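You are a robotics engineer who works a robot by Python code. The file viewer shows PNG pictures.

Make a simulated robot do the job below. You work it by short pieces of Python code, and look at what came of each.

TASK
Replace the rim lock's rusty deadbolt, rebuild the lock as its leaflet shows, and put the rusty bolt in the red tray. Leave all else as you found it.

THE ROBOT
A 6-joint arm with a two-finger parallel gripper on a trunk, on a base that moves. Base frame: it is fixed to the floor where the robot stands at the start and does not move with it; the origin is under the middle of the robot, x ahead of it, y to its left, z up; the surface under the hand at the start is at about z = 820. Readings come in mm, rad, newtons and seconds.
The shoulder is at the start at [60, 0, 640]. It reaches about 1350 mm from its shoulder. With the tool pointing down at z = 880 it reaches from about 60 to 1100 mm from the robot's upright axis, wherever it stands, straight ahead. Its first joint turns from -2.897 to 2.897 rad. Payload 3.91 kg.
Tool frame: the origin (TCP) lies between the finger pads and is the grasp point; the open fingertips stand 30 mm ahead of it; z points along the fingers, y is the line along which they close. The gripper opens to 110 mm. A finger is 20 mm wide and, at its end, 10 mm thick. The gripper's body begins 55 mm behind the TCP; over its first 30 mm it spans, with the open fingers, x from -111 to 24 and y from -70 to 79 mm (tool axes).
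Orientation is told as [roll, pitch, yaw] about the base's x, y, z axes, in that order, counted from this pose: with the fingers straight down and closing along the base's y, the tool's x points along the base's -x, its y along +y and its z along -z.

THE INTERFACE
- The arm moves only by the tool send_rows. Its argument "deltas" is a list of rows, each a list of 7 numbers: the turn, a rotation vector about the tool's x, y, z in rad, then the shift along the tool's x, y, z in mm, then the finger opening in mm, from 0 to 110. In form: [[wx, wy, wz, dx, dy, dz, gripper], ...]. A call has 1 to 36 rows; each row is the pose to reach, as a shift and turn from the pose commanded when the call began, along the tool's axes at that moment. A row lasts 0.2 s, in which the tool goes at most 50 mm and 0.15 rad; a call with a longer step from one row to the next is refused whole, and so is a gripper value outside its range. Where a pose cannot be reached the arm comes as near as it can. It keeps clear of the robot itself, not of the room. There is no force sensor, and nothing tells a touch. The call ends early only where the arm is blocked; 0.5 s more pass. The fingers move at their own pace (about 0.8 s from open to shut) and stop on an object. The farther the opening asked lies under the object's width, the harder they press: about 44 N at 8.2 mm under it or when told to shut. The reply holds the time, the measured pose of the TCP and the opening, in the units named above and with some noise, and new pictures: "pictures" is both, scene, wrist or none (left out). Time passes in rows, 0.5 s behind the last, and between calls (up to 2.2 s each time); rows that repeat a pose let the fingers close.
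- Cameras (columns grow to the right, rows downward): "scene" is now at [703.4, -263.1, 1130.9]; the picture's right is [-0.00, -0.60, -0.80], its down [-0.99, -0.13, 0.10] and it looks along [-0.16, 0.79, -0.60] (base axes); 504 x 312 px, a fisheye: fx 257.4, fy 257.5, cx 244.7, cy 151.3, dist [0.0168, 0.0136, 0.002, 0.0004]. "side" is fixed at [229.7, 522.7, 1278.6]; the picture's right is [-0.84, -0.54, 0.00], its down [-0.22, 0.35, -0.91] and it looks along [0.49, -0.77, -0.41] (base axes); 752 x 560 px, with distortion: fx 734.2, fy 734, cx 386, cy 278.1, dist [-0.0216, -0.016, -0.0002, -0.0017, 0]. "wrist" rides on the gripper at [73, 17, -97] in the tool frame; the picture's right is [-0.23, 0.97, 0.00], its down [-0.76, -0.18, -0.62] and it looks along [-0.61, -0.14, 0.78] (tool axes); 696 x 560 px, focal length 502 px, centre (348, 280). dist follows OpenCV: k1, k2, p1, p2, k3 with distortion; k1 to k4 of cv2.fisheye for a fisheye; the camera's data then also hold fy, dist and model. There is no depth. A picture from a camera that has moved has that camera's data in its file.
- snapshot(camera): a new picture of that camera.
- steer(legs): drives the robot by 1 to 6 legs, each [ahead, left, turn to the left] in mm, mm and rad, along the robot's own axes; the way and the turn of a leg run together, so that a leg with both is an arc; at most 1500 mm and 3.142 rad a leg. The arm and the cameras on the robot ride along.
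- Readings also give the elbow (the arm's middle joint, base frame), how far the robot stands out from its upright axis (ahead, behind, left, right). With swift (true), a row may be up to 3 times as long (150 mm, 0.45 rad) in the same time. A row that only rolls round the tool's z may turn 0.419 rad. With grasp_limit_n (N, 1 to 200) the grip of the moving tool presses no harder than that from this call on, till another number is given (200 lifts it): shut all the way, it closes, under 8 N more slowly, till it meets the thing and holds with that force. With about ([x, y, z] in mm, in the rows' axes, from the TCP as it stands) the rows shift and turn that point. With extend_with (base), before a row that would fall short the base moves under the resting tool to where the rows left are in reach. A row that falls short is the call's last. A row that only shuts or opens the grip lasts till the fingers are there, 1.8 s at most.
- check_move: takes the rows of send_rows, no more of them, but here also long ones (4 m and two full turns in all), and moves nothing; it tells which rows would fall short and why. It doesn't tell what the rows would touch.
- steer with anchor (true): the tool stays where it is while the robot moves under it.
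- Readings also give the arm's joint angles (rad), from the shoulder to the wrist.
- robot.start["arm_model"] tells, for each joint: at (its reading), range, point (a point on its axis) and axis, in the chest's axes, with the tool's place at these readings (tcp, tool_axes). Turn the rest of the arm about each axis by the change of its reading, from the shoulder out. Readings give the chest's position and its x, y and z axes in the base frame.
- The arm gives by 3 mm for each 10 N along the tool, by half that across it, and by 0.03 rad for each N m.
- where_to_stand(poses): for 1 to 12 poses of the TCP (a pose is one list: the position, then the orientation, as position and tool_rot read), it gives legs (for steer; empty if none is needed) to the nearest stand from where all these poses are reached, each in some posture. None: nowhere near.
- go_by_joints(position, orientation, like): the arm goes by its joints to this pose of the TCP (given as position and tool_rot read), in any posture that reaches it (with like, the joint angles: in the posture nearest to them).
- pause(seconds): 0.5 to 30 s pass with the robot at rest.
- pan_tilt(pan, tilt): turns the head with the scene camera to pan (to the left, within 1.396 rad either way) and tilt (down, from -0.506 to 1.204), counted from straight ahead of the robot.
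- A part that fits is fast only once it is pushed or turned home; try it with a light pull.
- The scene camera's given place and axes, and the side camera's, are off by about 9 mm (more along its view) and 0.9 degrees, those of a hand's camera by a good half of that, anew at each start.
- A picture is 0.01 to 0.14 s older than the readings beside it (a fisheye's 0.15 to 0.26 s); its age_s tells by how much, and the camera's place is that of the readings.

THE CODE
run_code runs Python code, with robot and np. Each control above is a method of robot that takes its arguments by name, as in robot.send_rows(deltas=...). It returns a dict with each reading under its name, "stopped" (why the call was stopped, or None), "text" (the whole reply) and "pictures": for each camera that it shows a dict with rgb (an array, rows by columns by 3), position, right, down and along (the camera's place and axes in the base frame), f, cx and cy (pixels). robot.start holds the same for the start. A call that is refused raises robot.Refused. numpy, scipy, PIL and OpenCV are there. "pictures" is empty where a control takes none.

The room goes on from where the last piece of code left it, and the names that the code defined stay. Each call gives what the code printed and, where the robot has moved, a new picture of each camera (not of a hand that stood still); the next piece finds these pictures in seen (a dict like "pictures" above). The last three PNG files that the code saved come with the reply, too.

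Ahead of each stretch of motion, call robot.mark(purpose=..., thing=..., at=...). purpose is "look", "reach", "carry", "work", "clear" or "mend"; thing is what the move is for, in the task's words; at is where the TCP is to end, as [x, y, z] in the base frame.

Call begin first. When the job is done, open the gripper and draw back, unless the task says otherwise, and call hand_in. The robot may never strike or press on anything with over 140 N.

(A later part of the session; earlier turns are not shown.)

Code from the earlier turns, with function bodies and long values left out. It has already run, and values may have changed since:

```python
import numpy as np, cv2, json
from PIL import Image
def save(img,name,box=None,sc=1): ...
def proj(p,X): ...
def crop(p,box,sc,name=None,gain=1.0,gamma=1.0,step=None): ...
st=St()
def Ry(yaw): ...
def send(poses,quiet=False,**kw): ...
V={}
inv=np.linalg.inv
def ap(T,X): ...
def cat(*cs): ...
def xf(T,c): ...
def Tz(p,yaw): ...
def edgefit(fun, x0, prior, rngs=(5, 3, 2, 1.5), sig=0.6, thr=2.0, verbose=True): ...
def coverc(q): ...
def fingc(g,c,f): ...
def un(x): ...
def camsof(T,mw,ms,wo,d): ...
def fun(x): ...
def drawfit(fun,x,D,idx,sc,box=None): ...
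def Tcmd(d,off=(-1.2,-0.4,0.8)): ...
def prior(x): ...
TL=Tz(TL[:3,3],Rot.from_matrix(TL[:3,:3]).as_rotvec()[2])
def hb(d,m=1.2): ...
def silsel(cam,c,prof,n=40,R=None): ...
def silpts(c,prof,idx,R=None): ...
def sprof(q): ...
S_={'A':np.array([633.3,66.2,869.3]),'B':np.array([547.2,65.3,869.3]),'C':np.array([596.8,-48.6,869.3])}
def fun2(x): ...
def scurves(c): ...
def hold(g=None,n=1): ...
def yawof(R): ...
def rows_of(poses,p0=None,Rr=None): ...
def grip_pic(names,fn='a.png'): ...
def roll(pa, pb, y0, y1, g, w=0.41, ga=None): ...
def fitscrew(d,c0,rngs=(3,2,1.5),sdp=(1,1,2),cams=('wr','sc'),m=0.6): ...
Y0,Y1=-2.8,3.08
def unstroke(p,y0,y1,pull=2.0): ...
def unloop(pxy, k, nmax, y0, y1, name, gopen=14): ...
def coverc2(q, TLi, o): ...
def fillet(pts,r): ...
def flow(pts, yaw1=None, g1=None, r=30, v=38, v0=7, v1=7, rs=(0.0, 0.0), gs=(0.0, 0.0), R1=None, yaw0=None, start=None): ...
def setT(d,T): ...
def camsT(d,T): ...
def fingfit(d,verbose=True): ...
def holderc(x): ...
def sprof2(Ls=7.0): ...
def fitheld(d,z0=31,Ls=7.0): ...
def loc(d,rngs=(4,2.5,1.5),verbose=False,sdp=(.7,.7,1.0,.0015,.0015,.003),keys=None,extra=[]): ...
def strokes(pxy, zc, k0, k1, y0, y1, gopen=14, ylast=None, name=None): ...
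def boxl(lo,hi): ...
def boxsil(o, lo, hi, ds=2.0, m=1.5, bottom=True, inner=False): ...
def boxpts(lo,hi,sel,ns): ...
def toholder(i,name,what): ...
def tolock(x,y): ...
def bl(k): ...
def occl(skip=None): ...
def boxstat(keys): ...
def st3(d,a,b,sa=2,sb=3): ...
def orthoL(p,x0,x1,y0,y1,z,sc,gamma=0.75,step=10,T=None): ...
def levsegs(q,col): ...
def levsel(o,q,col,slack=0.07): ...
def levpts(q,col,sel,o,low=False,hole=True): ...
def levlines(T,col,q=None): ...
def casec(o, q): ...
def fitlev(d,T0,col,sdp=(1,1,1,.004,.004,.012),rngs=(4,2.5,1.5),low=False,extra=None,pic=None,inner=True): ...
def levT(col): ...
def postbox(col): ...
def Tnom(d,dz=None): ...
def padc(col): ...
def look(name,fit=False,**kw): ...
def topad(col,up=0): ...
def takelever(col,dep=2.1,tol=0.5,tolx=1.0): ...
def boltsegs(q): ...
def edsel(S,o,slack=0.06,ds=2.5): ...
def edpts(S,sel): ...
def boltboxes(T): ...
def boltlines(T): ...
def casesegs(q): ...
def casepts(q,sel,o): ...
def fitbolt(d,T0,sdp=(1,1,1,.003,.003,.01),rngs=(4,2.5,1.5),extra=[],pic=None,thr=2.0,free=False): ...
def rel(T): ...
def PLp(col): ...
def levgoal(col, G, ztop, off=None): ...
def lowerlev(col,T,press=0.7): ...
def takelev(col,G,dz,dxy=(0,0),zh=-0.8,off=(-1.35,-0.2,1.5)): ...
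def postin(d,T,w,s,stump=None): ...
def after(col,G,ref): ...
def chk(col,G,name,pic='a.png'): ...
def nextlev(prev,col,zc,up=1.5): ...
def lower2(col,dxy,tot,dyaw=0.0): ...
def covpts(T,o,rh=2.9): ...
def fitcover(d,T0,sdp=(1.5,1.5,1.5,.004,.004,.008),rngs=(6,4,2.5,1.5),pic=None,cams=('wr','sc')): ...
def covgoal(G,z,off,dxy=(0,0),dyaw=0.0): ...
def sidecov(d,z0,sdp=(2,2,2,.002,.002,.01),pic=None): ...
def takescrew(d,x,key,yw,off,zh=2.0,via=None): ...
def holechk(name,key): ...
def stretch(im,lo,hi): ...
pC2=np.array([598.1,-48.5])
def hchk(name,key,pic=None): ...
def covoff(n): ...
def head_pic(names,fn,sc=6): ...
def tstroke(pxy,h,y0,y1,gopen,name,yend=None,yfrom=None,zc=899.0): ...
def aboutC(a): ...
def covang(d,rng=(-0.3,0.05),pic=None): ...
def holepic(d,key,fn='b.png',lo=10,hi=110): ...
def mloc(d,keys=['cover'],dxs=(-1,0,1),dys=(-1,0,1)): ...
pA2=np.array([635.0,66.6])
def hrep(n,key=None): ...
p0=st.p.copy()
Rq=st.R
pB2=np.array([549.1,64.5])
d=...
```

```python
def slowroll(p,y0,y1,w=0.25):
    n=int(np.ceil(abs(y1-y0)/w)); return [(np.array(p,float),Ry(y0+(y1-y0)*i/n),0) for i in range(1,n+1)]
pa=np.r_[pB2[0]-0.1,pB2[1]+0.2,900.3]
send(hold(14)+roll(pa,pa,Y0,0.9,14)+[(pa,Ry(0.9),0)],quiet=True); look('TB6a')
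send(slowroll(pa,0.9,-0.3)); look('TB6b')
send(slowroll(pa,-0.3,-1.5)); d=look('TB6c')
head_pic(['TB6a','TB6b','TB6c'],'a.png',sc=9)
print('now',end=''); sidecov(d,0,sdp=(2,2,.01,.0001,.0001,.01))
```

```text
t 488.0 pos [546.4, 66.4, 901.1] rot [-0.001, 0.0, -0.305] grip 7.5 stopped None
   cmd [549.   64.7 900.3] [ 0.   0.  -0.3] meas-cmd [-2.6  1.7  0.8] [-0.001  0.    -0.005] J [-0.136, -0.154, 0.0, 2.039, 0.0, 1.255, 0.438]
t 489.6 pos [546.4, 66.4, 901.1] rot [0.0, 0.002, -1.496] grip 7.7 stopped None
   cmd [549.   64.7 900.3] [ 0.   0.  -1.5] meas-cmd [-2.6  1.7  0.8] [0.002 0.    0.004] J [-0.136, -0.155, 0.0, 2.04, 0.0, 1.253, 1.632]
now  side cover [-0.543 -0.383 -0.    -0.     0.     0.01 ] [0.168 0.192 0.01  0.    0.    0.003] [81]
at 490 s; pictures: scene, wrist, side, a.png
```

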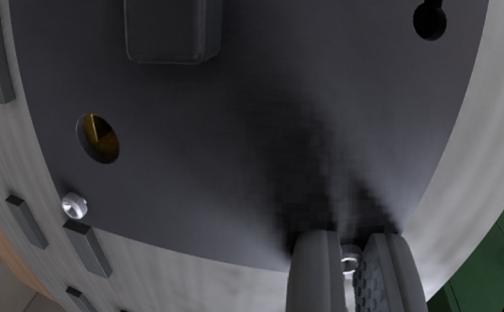

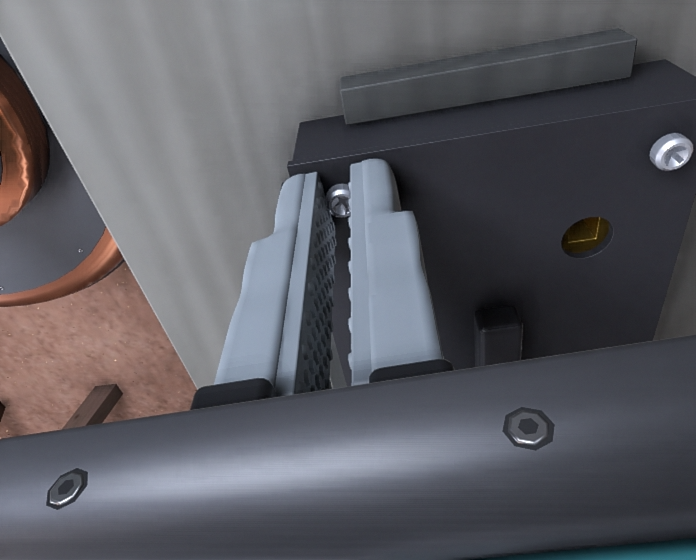

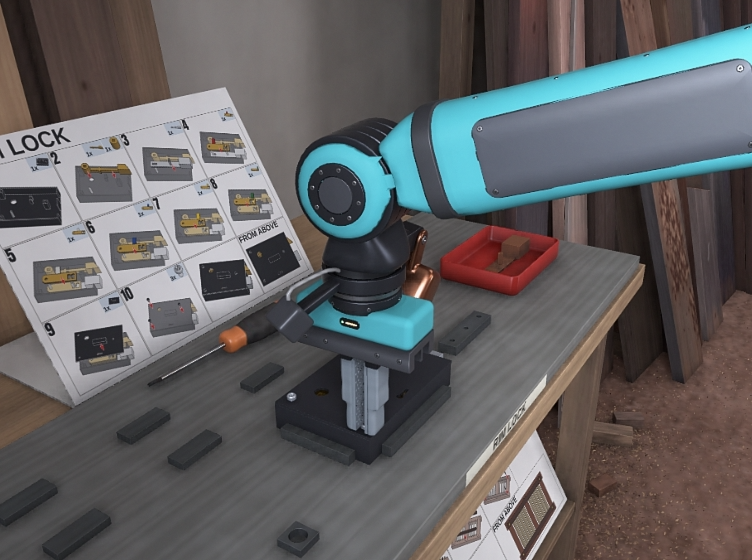

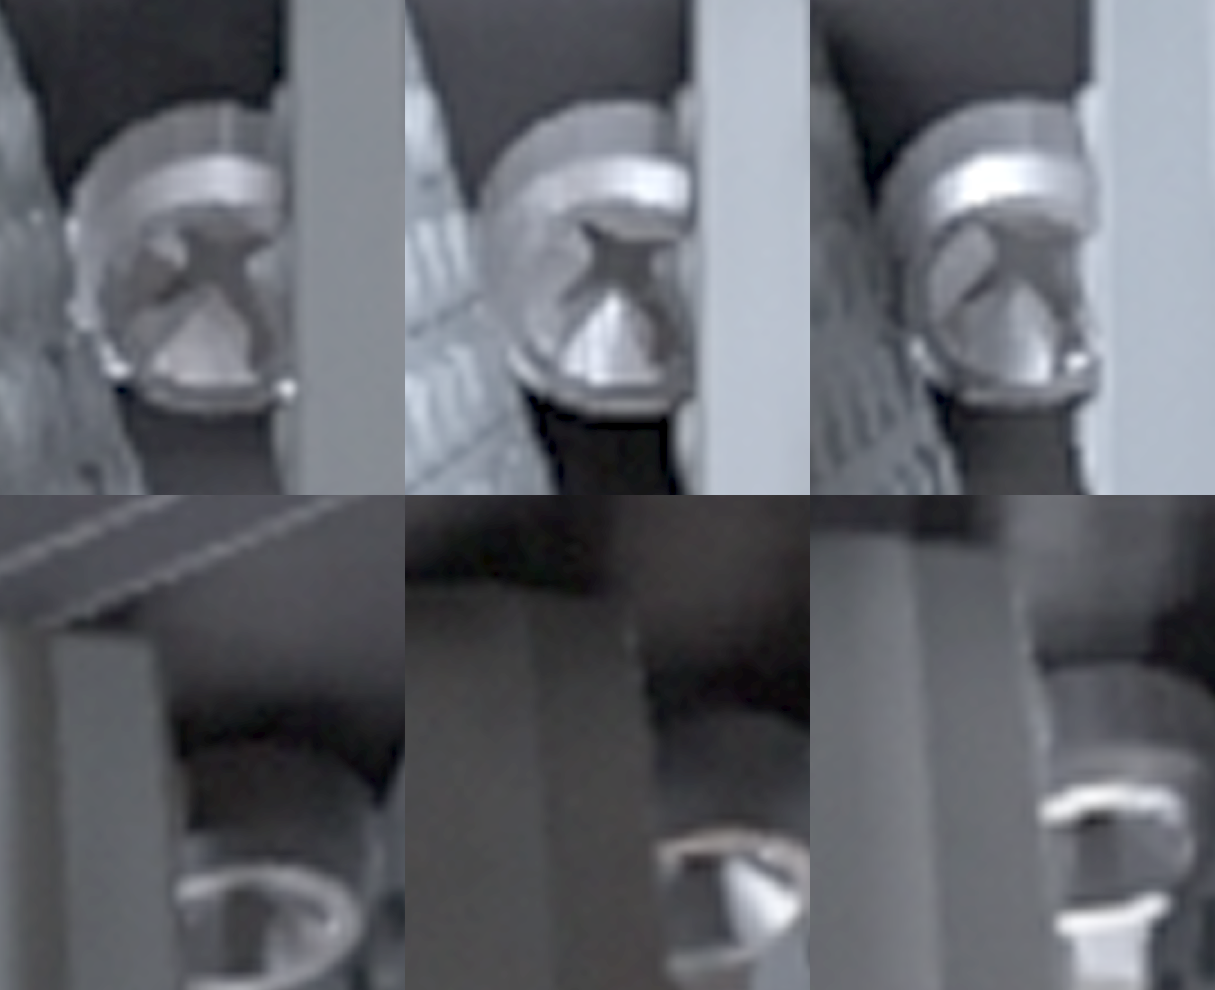

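```python
send(slowroll(pa,-1.5,-2.7)); d=look('TB6d')
def head_pic(names,fn,sc=8):
    A=[crop(V[n]['wrist'],(318,175,358,222),sc,gamma=0.6) for n in names]
    Image.fromarray(np.hstack(A)).save(fn)
head_pic(['TB6a','TB6b','TB6c','TB6d'],'a.png',sc=9)
print('now',end=''); sidecov(d,0,sdp=(2,2,.01,.0001,.0001,.01))
hrep('TB6d','B')
A=[crop(V[n]['side'],(265,325,465,475),4,gamma=0.6,step=10) for n in ['B0','TB6d']]
Image.fromarray(np.hstack(A)).save('b.png')
```

```text
t 491.2 pos [546.3, 66.5, 901.1] rot [0.0, -0.003, -2.696] grip 7.8 stopped None
   cmd [549.   64.7 900.3] [ 0.   0.  -2.7] meas-cmd [-2.7  1.8  0.8] [-0.001  0.003  0.004] J [-0.136, -0.154, 0.0, 2.039, -0.003, 1.257, 2.834]
now  side cover [-0.564 -0.353 -0.    -0.     0.     0.01 ] [0.225 0.255 0.01  0.    0.    0.005] [65]
   mloc true-cmd [-0.69  0.58  0.31] [ 0.003 -0.002 -2.7  ] [46, 62]
   held [ 0.154 -0.237 31.317  0.045  0.002  6.707] tip tool [ 0.166 -0.54  38.017] tip [548.227  65.701 862.592] [27, 11, 24, 15]
TB6d    head base over cover -0.01 z_tool 31.32 [1.05 0.16]
at 491 s; pictures: scene, wrist, side, a.png, c.png, b.png
```

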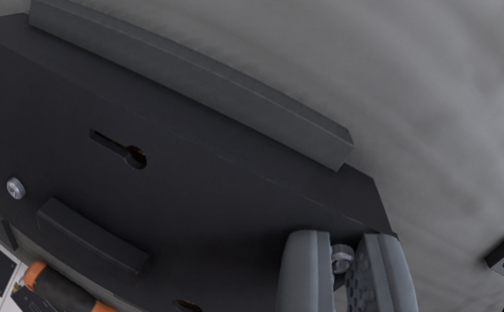

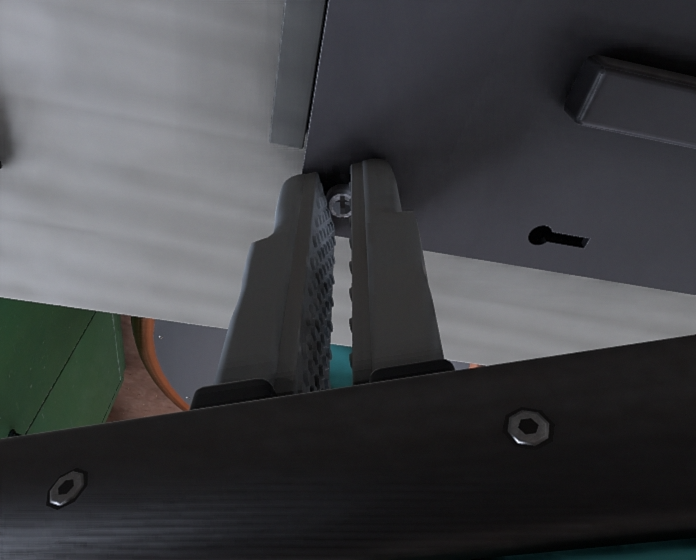

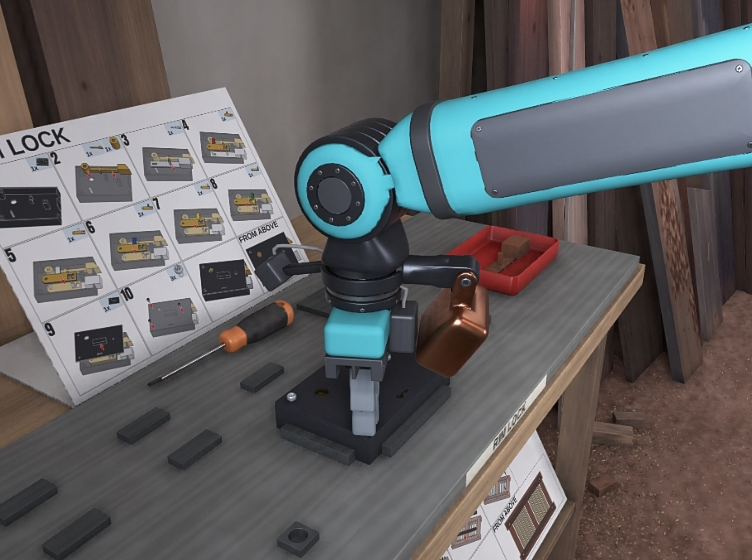

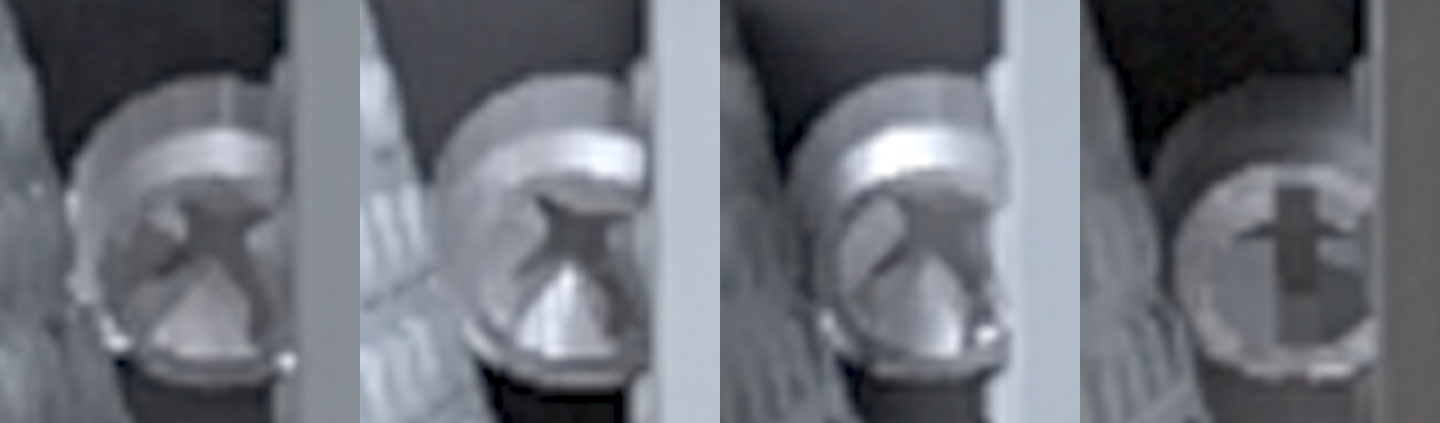

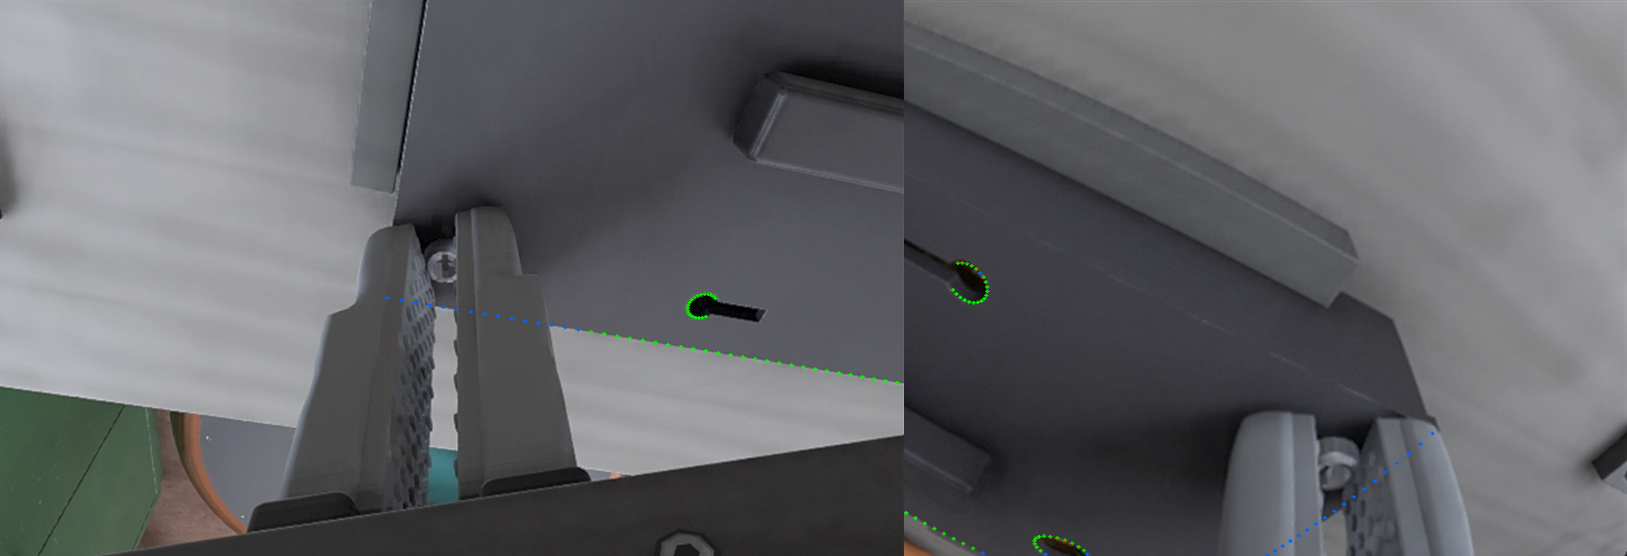

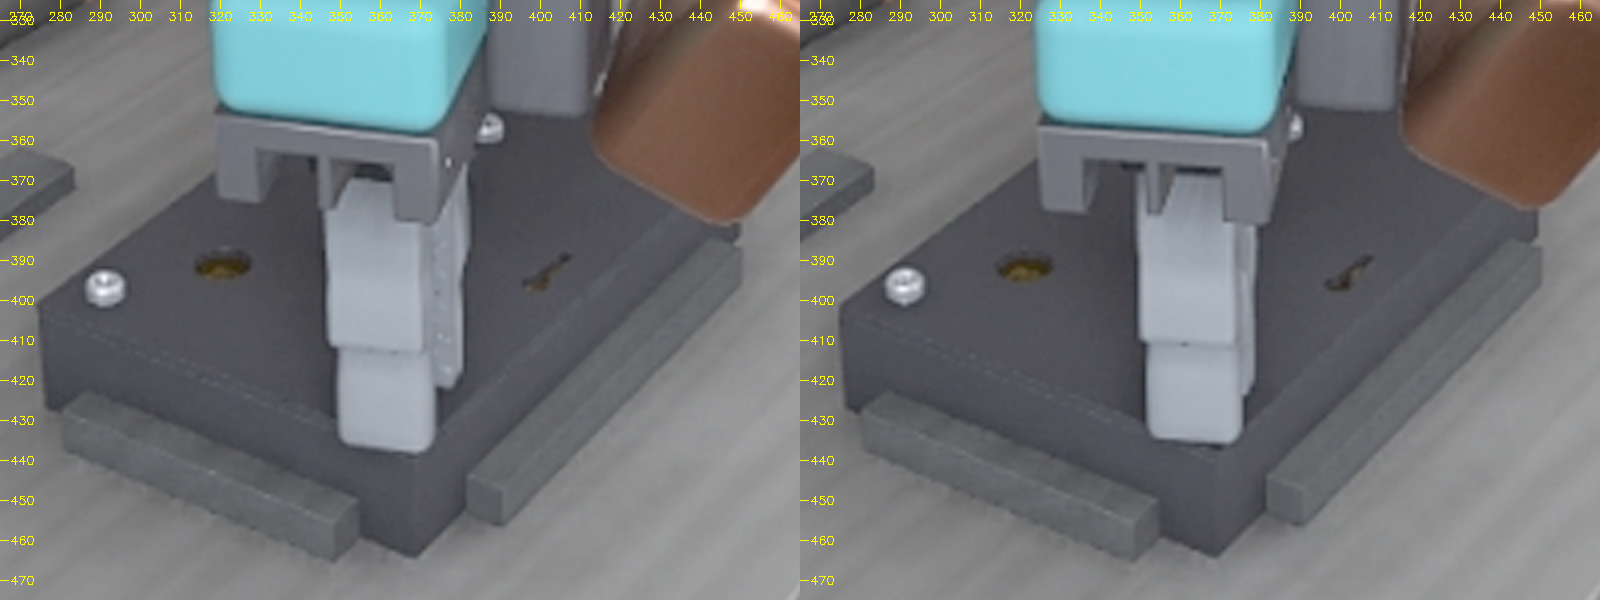

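```python
robot.mark(purpose='clear',thing='cover screw',at=list(st.p+[0,0,12]))
p0=st.p.copy(); send(hold(15),quiet=True)
pa=np.r_[pA2,900.5]
robot.mark(purpose='reach',thing='cover screw',at=list(pa))
ps=flow([np.r_[p0[:2],914],np.r_[pa[:2],914],pa],yaw1=-0.9,r=7,v1=4,rs=(5,5))
send(ps,quiet=True)
d=look('TA5o'); x=fitscrew(d,np.r_[S_['A'][:2],869.9]); e=ap(inv(d['T']),x)[0]
assert abs(e[0])<1.8 and abs(e[1])<1.8
robot.mark(purpose='work',thing='cover screw',at=list(pa))
send(roll(pa,pa,-0.9,Y1,14)+[(pa,Ry(Y1),0)],quiet=True); look('TA5a')
pb=np.r_[pA2,900.0]
send(roll(pa-[0,0,0.2],pb,Y1,Y0,0)); d=look('TA5b')
head_pic(['TA5a','TA5b'],'a.png',sc=9); hrep('TA5a','A')
print('now',end=''); sidecov(d,0,sdp=(2,2,.01,.0001,.0001,.01))
```

```text
screw [632.553  65.579 869.253] in tool [ 0.225 -1.004 32.147] n [44, 39]
t 502.3 pos [634.0, 68.7, 900.8] rot [0.001, -0.004, -2.8] grip 7.5 stopped None
   cmd [635.   66.6 900. ] [ 0.   0.  -2.8] meas-cmd [-1.   2.1  0.8] [-0.002  0.003  0.   ] J [-0.119, -0.009, 0.0, 1.894, -0.002, 1.258, 2.922]
   mloc true-cmd [-0.18 -0.77 -0.17] [-0.     0.002  3.078] [21, 84]
   held [-0.234 -0.192 30.383  0.018  0.     7.08 ] tip tool [-0.231 -0.319 37.462] tip [634.684  66.166 862.867] [26, 9, 24, 4]
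TA5a    head base over cover 0.65 z_tool 30.38 [ 1.03 -0.25]
now  side cover [-0.405 -0.05  -0.     0.     0.     0.009] [0.172 0.183 0.01  0.    0.    0.004] [68]
at 502 s; pictures: scene, wrist, side, a.png, c.png
```

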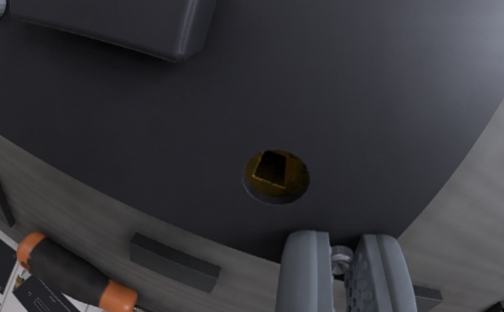

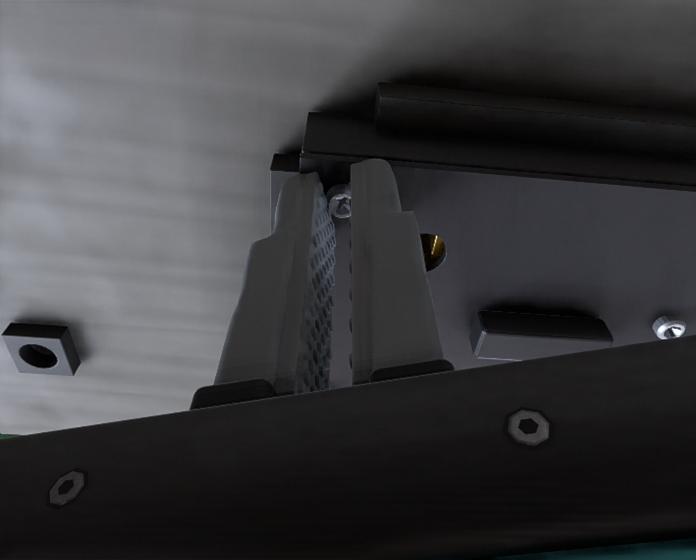

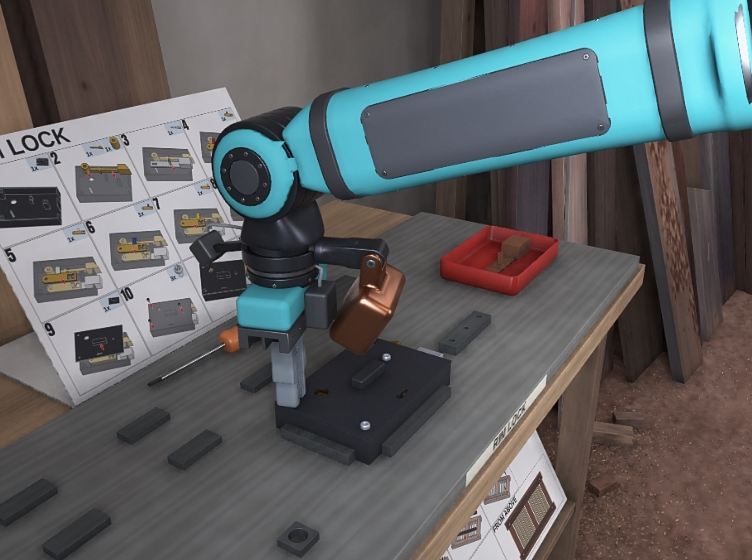

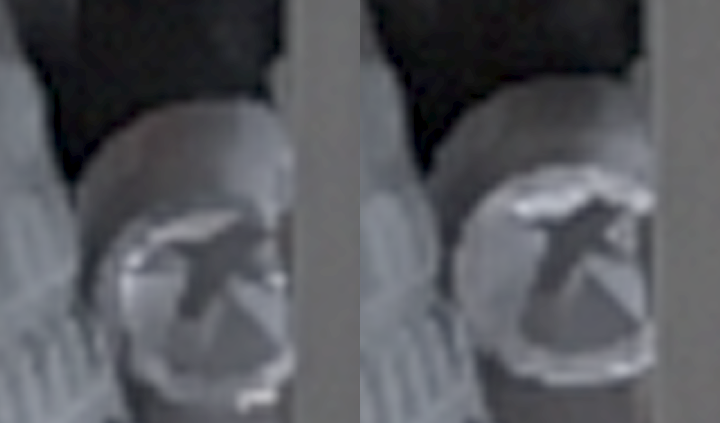

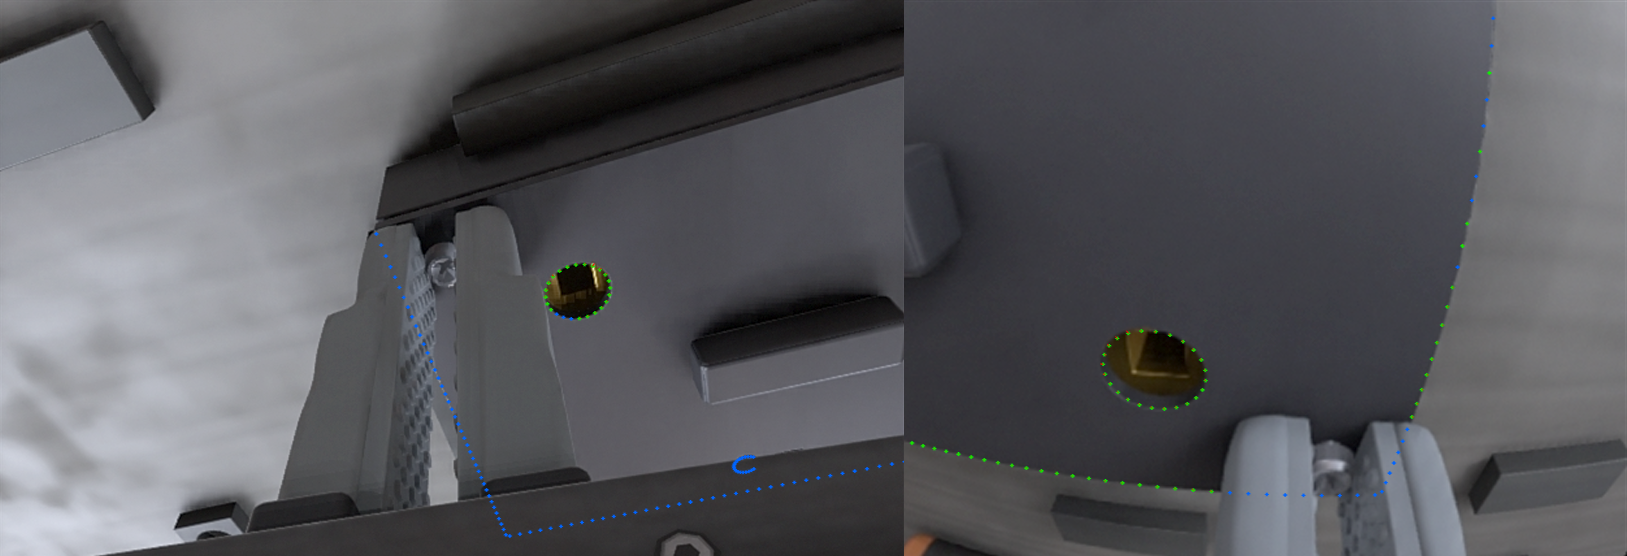

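```python
pa=np.r_[pA2[0]-0.3,pA2[1]-0.3,900.2]
send(hold(14)+roll(pa,pa,Y0,0.9,14)+[(pa,Ry(0.9),0)],quiet=True); look('TA6a')
send(slowroll(pa,0.9,-1.5,0.3)); look('TA6b')
send(slowroll(pa,-1.5,-2.7)); d=look('TA6c')
head_pic(['TA6a','TA6b','TA6c'],'a.png',sc=9)
print('now',end=''); sidecov(d,0,sdp=(2,2,.01,.0001,.0001,.01))
```

```text
t 508.1 pos [634.0, 68.8, 900.8] rot [-0.001, 0.001, -1.494] grip 7.7 stopped None
   cmd [634.7  66.3 900.2] [ 0.   0.  -1.5] meas-cmd [-0.7  2.5  0.6] [0.001 0.001 0.006] J [-0.119, -0.012, 0.0, 1.895, 0.0, 1.253, 1.613]
t 509.7 pos [632.9, 69.0, 902.0] rot [0.006, -0.003, -2.701] grip 7.7 stopped None
   cmd [634.7  66.3 900.2] [ 0.   0.  -2.7] meas-cmd [-1.8  2.7  1.8] [-0.007  0.    -0.001] J [-0.122, -0.012, 0.0, 1.897, -0.007, 1.255, 2.822]
now  side cover [-0.382 -0.083 -0.     0.     0.     0.009] [0.173 0.181 0.01  0.    0.    0.004] [69]
at 510 s; pictures: scene, wrist, side, a.png
```

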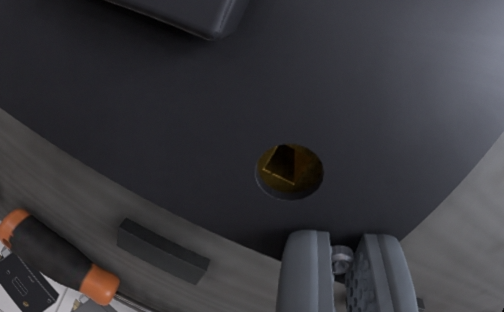

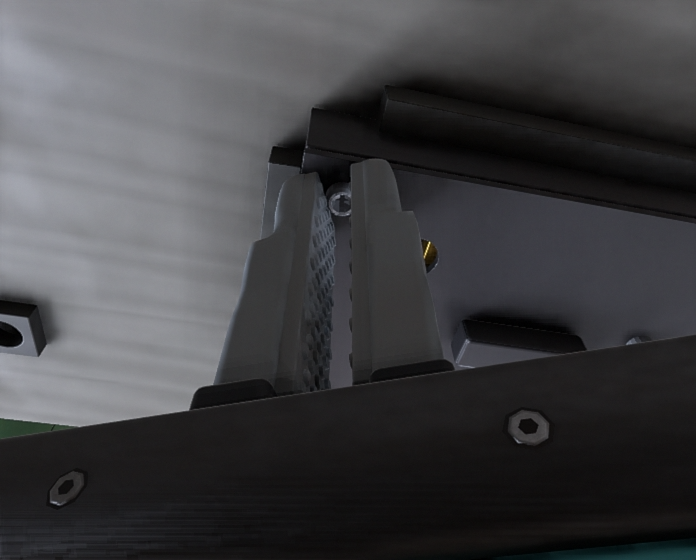

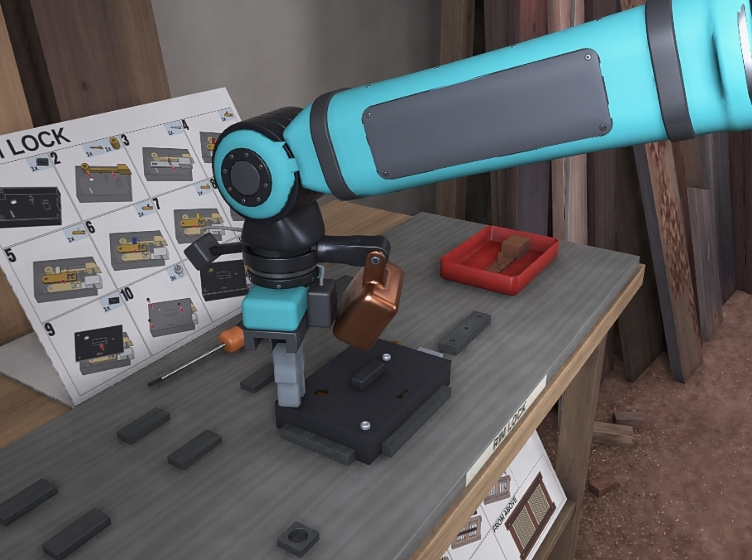

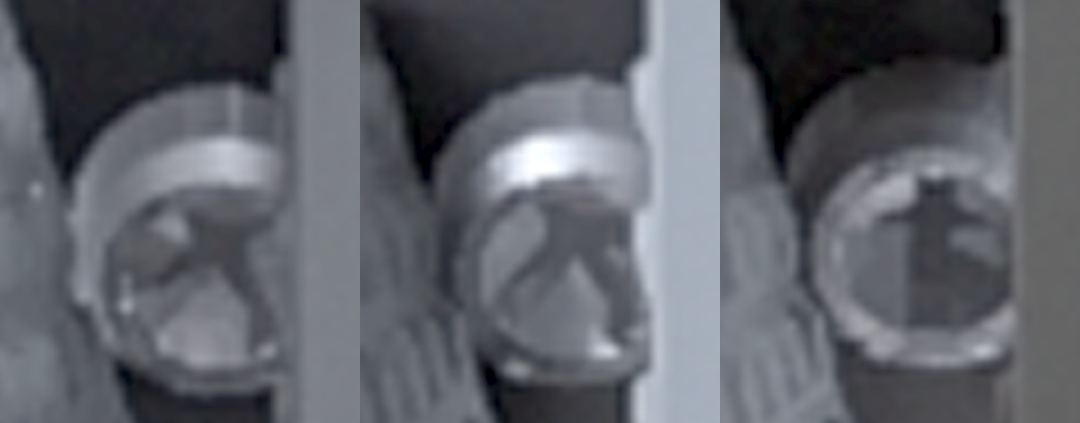

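```python
robot.mark(purpose='clear',thing='cover screw',at=list(st.p+[0,0,17]))
p0=st.p.copy(); send(hold(14),quiet=True)
pa=np.r_[pC2,900.3]
robot.mark(purpose='reach',thing='cover screw',at=list(pa))
ps=flow([np.r_[p0[:2],922],np.r_[pa[:2],922],pa],yaw1=-0.6,g1=14,r=8,v1=4,rs=(5,6))
send(ps,quiet=True)
d=look('TC6o'); x=fitscrew(d,np.r_[S_['C'][:2],869.5]); e=ap(inv(d['T']),x)[0]
assert abs(e[0])<1.8 and abs(e[1])<1.8
robot.mark(purpose='work',thing='cover screw',at=list(pa))
pa=np.r_[pC2,900.1]
send(roll(pa,pa,-0.6,2.3,13.5)+[(pa,Ry(2.3),0)],quiet=True); look('TC6a')
send(slowroll(pa,2.3,-1.5,0.32)); look('TC6b')
send(slowroll(pa,-1.5,-2.7)); d=look('TC6c')
head_pic(['TC6a','TC6b','TC6c'],'a.png',sc=9)
print('now',end=''); sidecov(d,0,sdp=(2,2,.01,.0001,.0001,.01))
```

```text
screw [596.9   -48.226 869.947] in tool [ 0.216  0.891 31.253] n [34, 28]
t 519.9 pos [597.5, -47.2, 901.1] rot [0.001, 0.002, -1.493] grip 7.8 stopped None
   cmd [598.1 -48.5 900.1] [ 0.   0.  -1.5] meas-cmd [-0.6  1.3  1. ] [ 0.002 -0.001  0.007] J [0.087, -0.075, 0.0, 1.963, 0.002, 1.25, 1.405]
t 521.7 pos [597.1, -46.9, 901.2] rot [0.002, -0.001, -2.694] grip 7.8 stopped None
   cmd [598.1 -48.5 900.1] [ 0.   0.  -2.7] meas-cmd [-1.   1.6  1.1] [-0.002  0.     0.006] J [0.087, -0.075, 0.0, 1.963, -0.002, 1.251, 2.609]
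now  side cover [-0.861 -0.249 -0.     0.     0.     0.006] [0.166 0.183 0.01  0.    0.    0.003] [82]
at 522 s; pictures: scene, wrist, side, a.png
```

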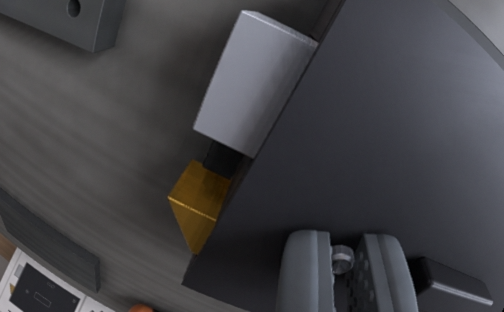

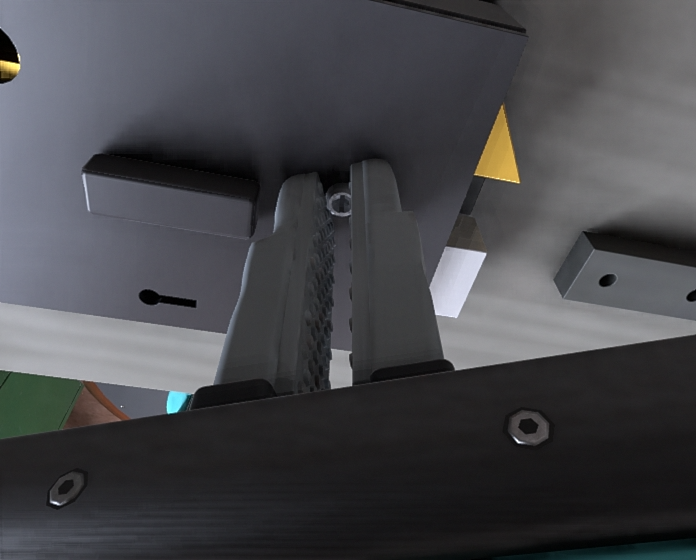

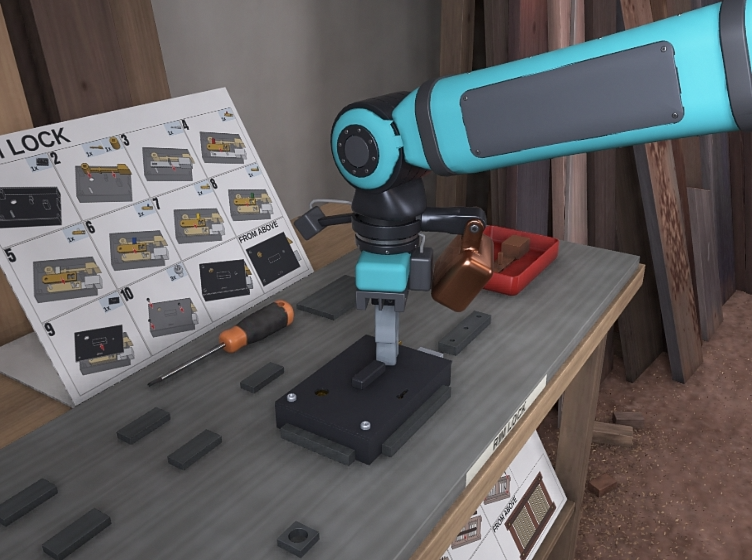

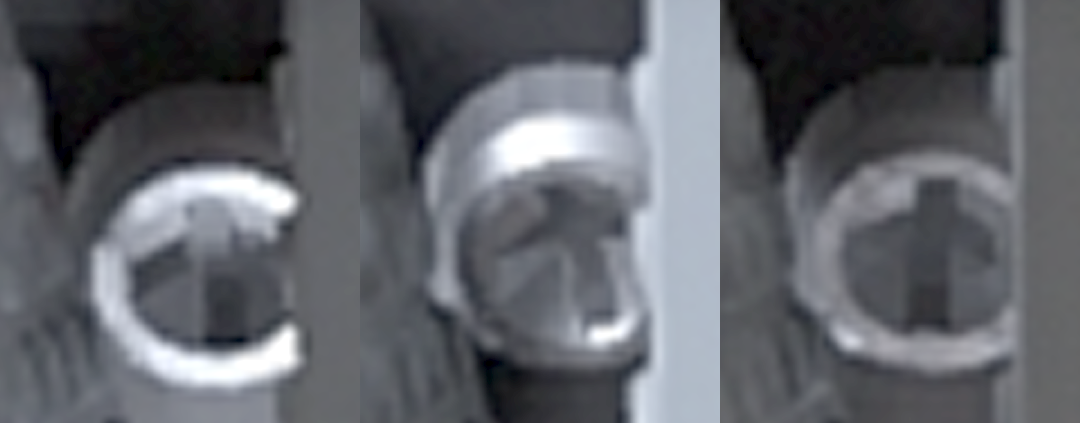

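```python
send(slowroll(pa,-2.7,-3.02,0.16)); d=look('TC6d')
head_pic(['TC6b','TC6c','TC6d'],'a.png',sc=9)
def sshift(a,b,box):
    x0,y0,x1,y1=box
    A=cv2.cvtColor(a['rgb'],cv2.COLOR_RGB2GRAY).astype(np.float32); B=cv2.cvtColor(b['rgb'],cv2.COLOR_RGB2GRAY).astype(np.float32)
    A=cv2.GaussianBlur(A,(0,0),0.7); B=cv2.GaussianBlur(B,(0,0),0.7); t=A[y0:y1,x0:x1]; t=(t-t.mean())/t.std(); best=None
    for dx in np.arange(-2,2.01,0.1):
        for dy in np.arange(-1.5,1.51,0.1):
            s=cv2.getRectSubPix(B,(x1-x0,y1-y0),((x0+x1-1)/2+dx,(y0+y1-1)/2+dy)); s=(s-s.mean())/s.std(); c=(s*t).mean()
            if best is None or c>best[0]: best=(c,dx,dy)
    return np.round(best,2)
for nm,box in [('screw A',(283,389,300,405)),('screw B',(356,417,374,433)),('spindle',(311,385,331,398)),('case corner',(358,452,378,468)),('fence',(380,440,396,460)),('case left',(270,408,280,430))]:
    print(nm,[list(sshift(V['L0']['side'],V[n]['side'],box)) for n in ['K15','TC6d']])
J=(proj(d['si'],ap(TL,[[1,0,0],[0,1,0],[0,0,1]]))-proj(d['si'],ap(TL,[[0,0,0]]))); print(J)
A=[crop(V[n]['side'],(265,325,465,475),4,gamma=0.6,step=10) for n in ['L0','TC6d']]
Image.fromarray(np.hstack(A)).save('b.png')
```

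```text
t 522.6 pos [597.0, -47.3, 901.2] rot [-0.002, -0.006, -3.012] grip 7.8 stopped None
   cmd [598.1 -48.5 900.1] [ 0.    0.   -3.02] meas-cmd [-1.1  1.2  1.1] [0.001 0.006 0.008] J [0.087, -0.073, 0.0, 1.962, 0.002, 1.258, 2.925]
screw A [[np.float64(0.99), np.float64(-0.5), np.float64(-0.5)], [np.float64(1.0), np.float64(-0.1), np.float64(0.2)]]
screw B [[np.float64(-0.23), np.float64(-2.0), np.float64(-1.5)], [np.float64(1.0), np.float64(0.1), np.float64(0.1)]]
spindle [[np.float64(0.97), np.float64(-0.4), np.float64(0.1)], [np.float64(0.97), np.float64(0.5), np.float64(0.4)]]
case corner [[np.float64(1.0), np.float64(-0.5), np.float64(0.1)], [np.float64(1.0), np.float64(0.2), np.float64(0.1)]]
fence [[np.float64(1.0), np.float64(-0.1), np.float64(0.0)], [np.float64(0.99), np.float64(-0.1), np.float64(0.2)]]
case left [[np.float64(1.0), np.float64(-0.6), np.float64(0.2)], [np.float64(1.0), np.float64(0.0), np.float64(0.2)]]
[[-0.814 -0.289]
 [-0.543  0.449]
 [-0.004 -0.83 ]]
at 523 s; pictures: scene, wrist, side, a.png, b.png
```

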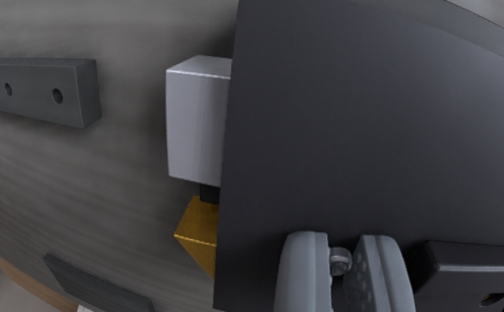

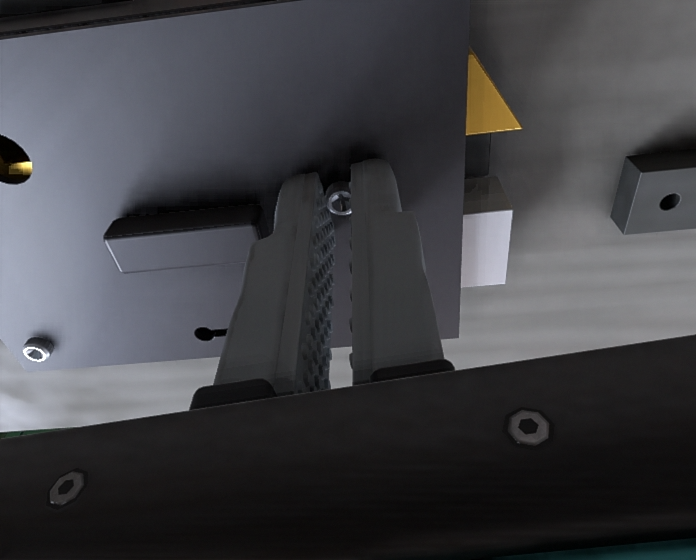

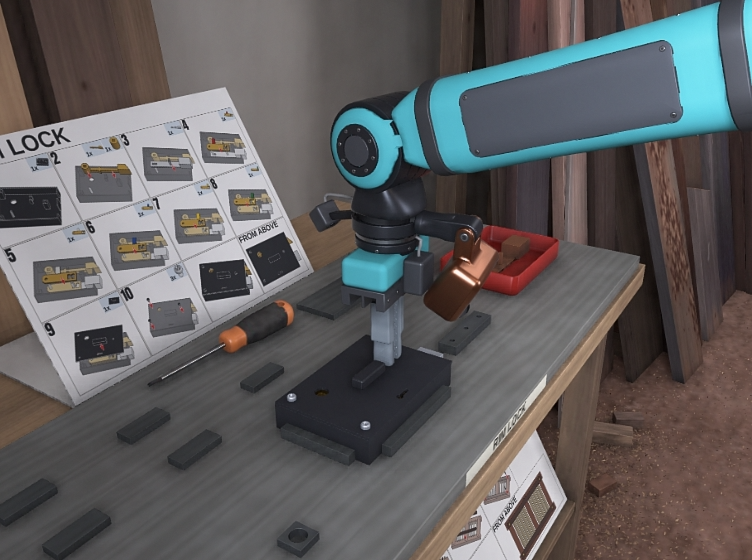

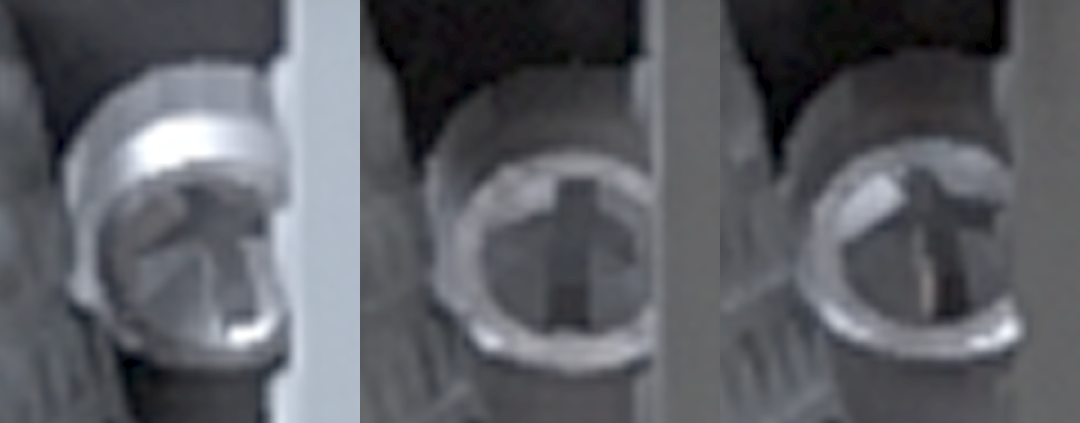

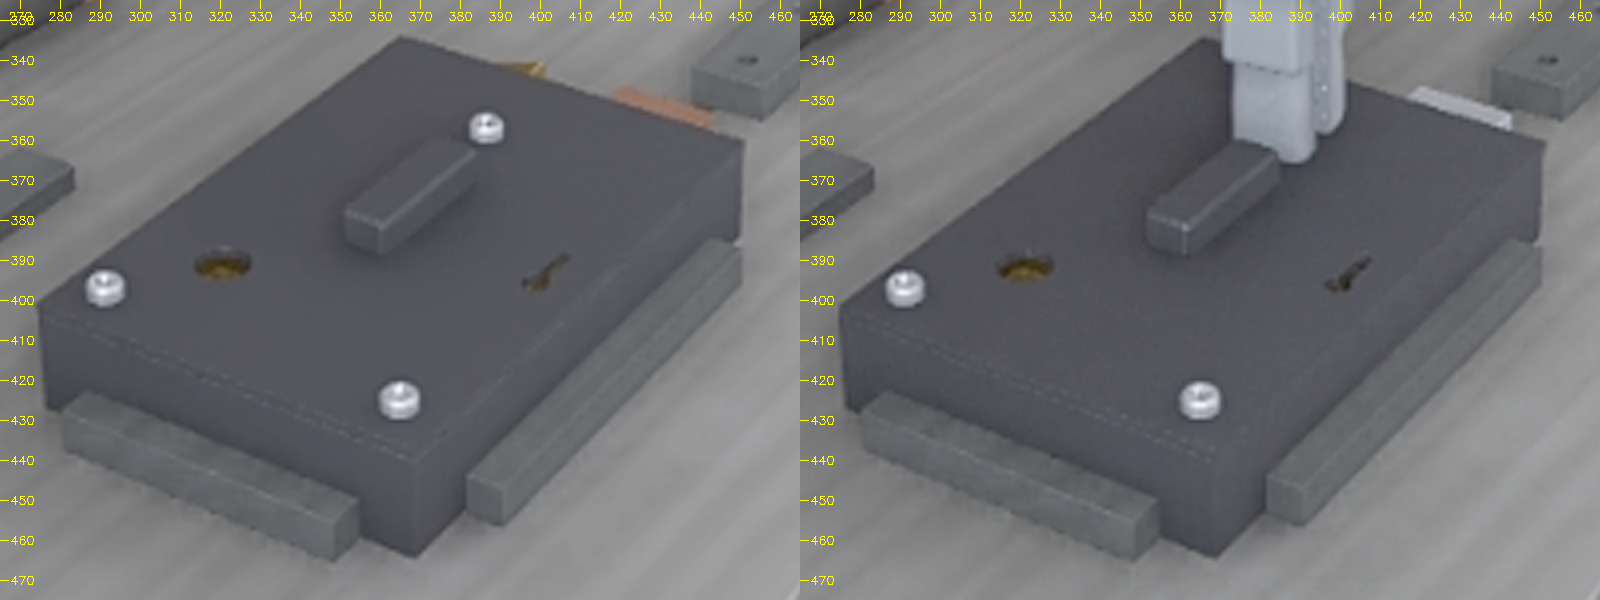

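```python
p0=st.p.copy(); pe=p0+[-25,0,125]
robot.mark(purpose='clear',thing='cover screw',at=list(pe))
send(hold(14),quiet=True)
ps=flow([p0+[0,0,45],pe],g1=80,r=25,v1=5,gs=(22,10))
send(ps+ps[-1:])
d=look('F0')
A=[crop(V[n]['side'],(265,325,465,475),4,gamma=0.6,step=10) for n in ['L0','F0']]
Image.fromarray(np.hstack(A)).save('b.png')
Image.fromarray(np.hstack([V['L0']['side']['rgb'],d['side']['rgb']])).save('a.png')
save(d['wrist']['rgb'],'c.png',sc=2)
```

```text
t 525.5 pos [572.6, -46.2, 1026.0] rot [-0.002, 0.0, -3.016] grip 79.8 stopped None
   cmd [ 573.1  -48.5 1025.1] [ 0.    0.   -3.02] meas-cmd [-0.5  2.3  0.9] [0.002 0.    0.004] J [0.091, -0.141, 0.0, 1.799, 0.002, 1.482, 2.923]
at 526 s; pictures: scene, wrist, side, b.png, a.png, c.png
```

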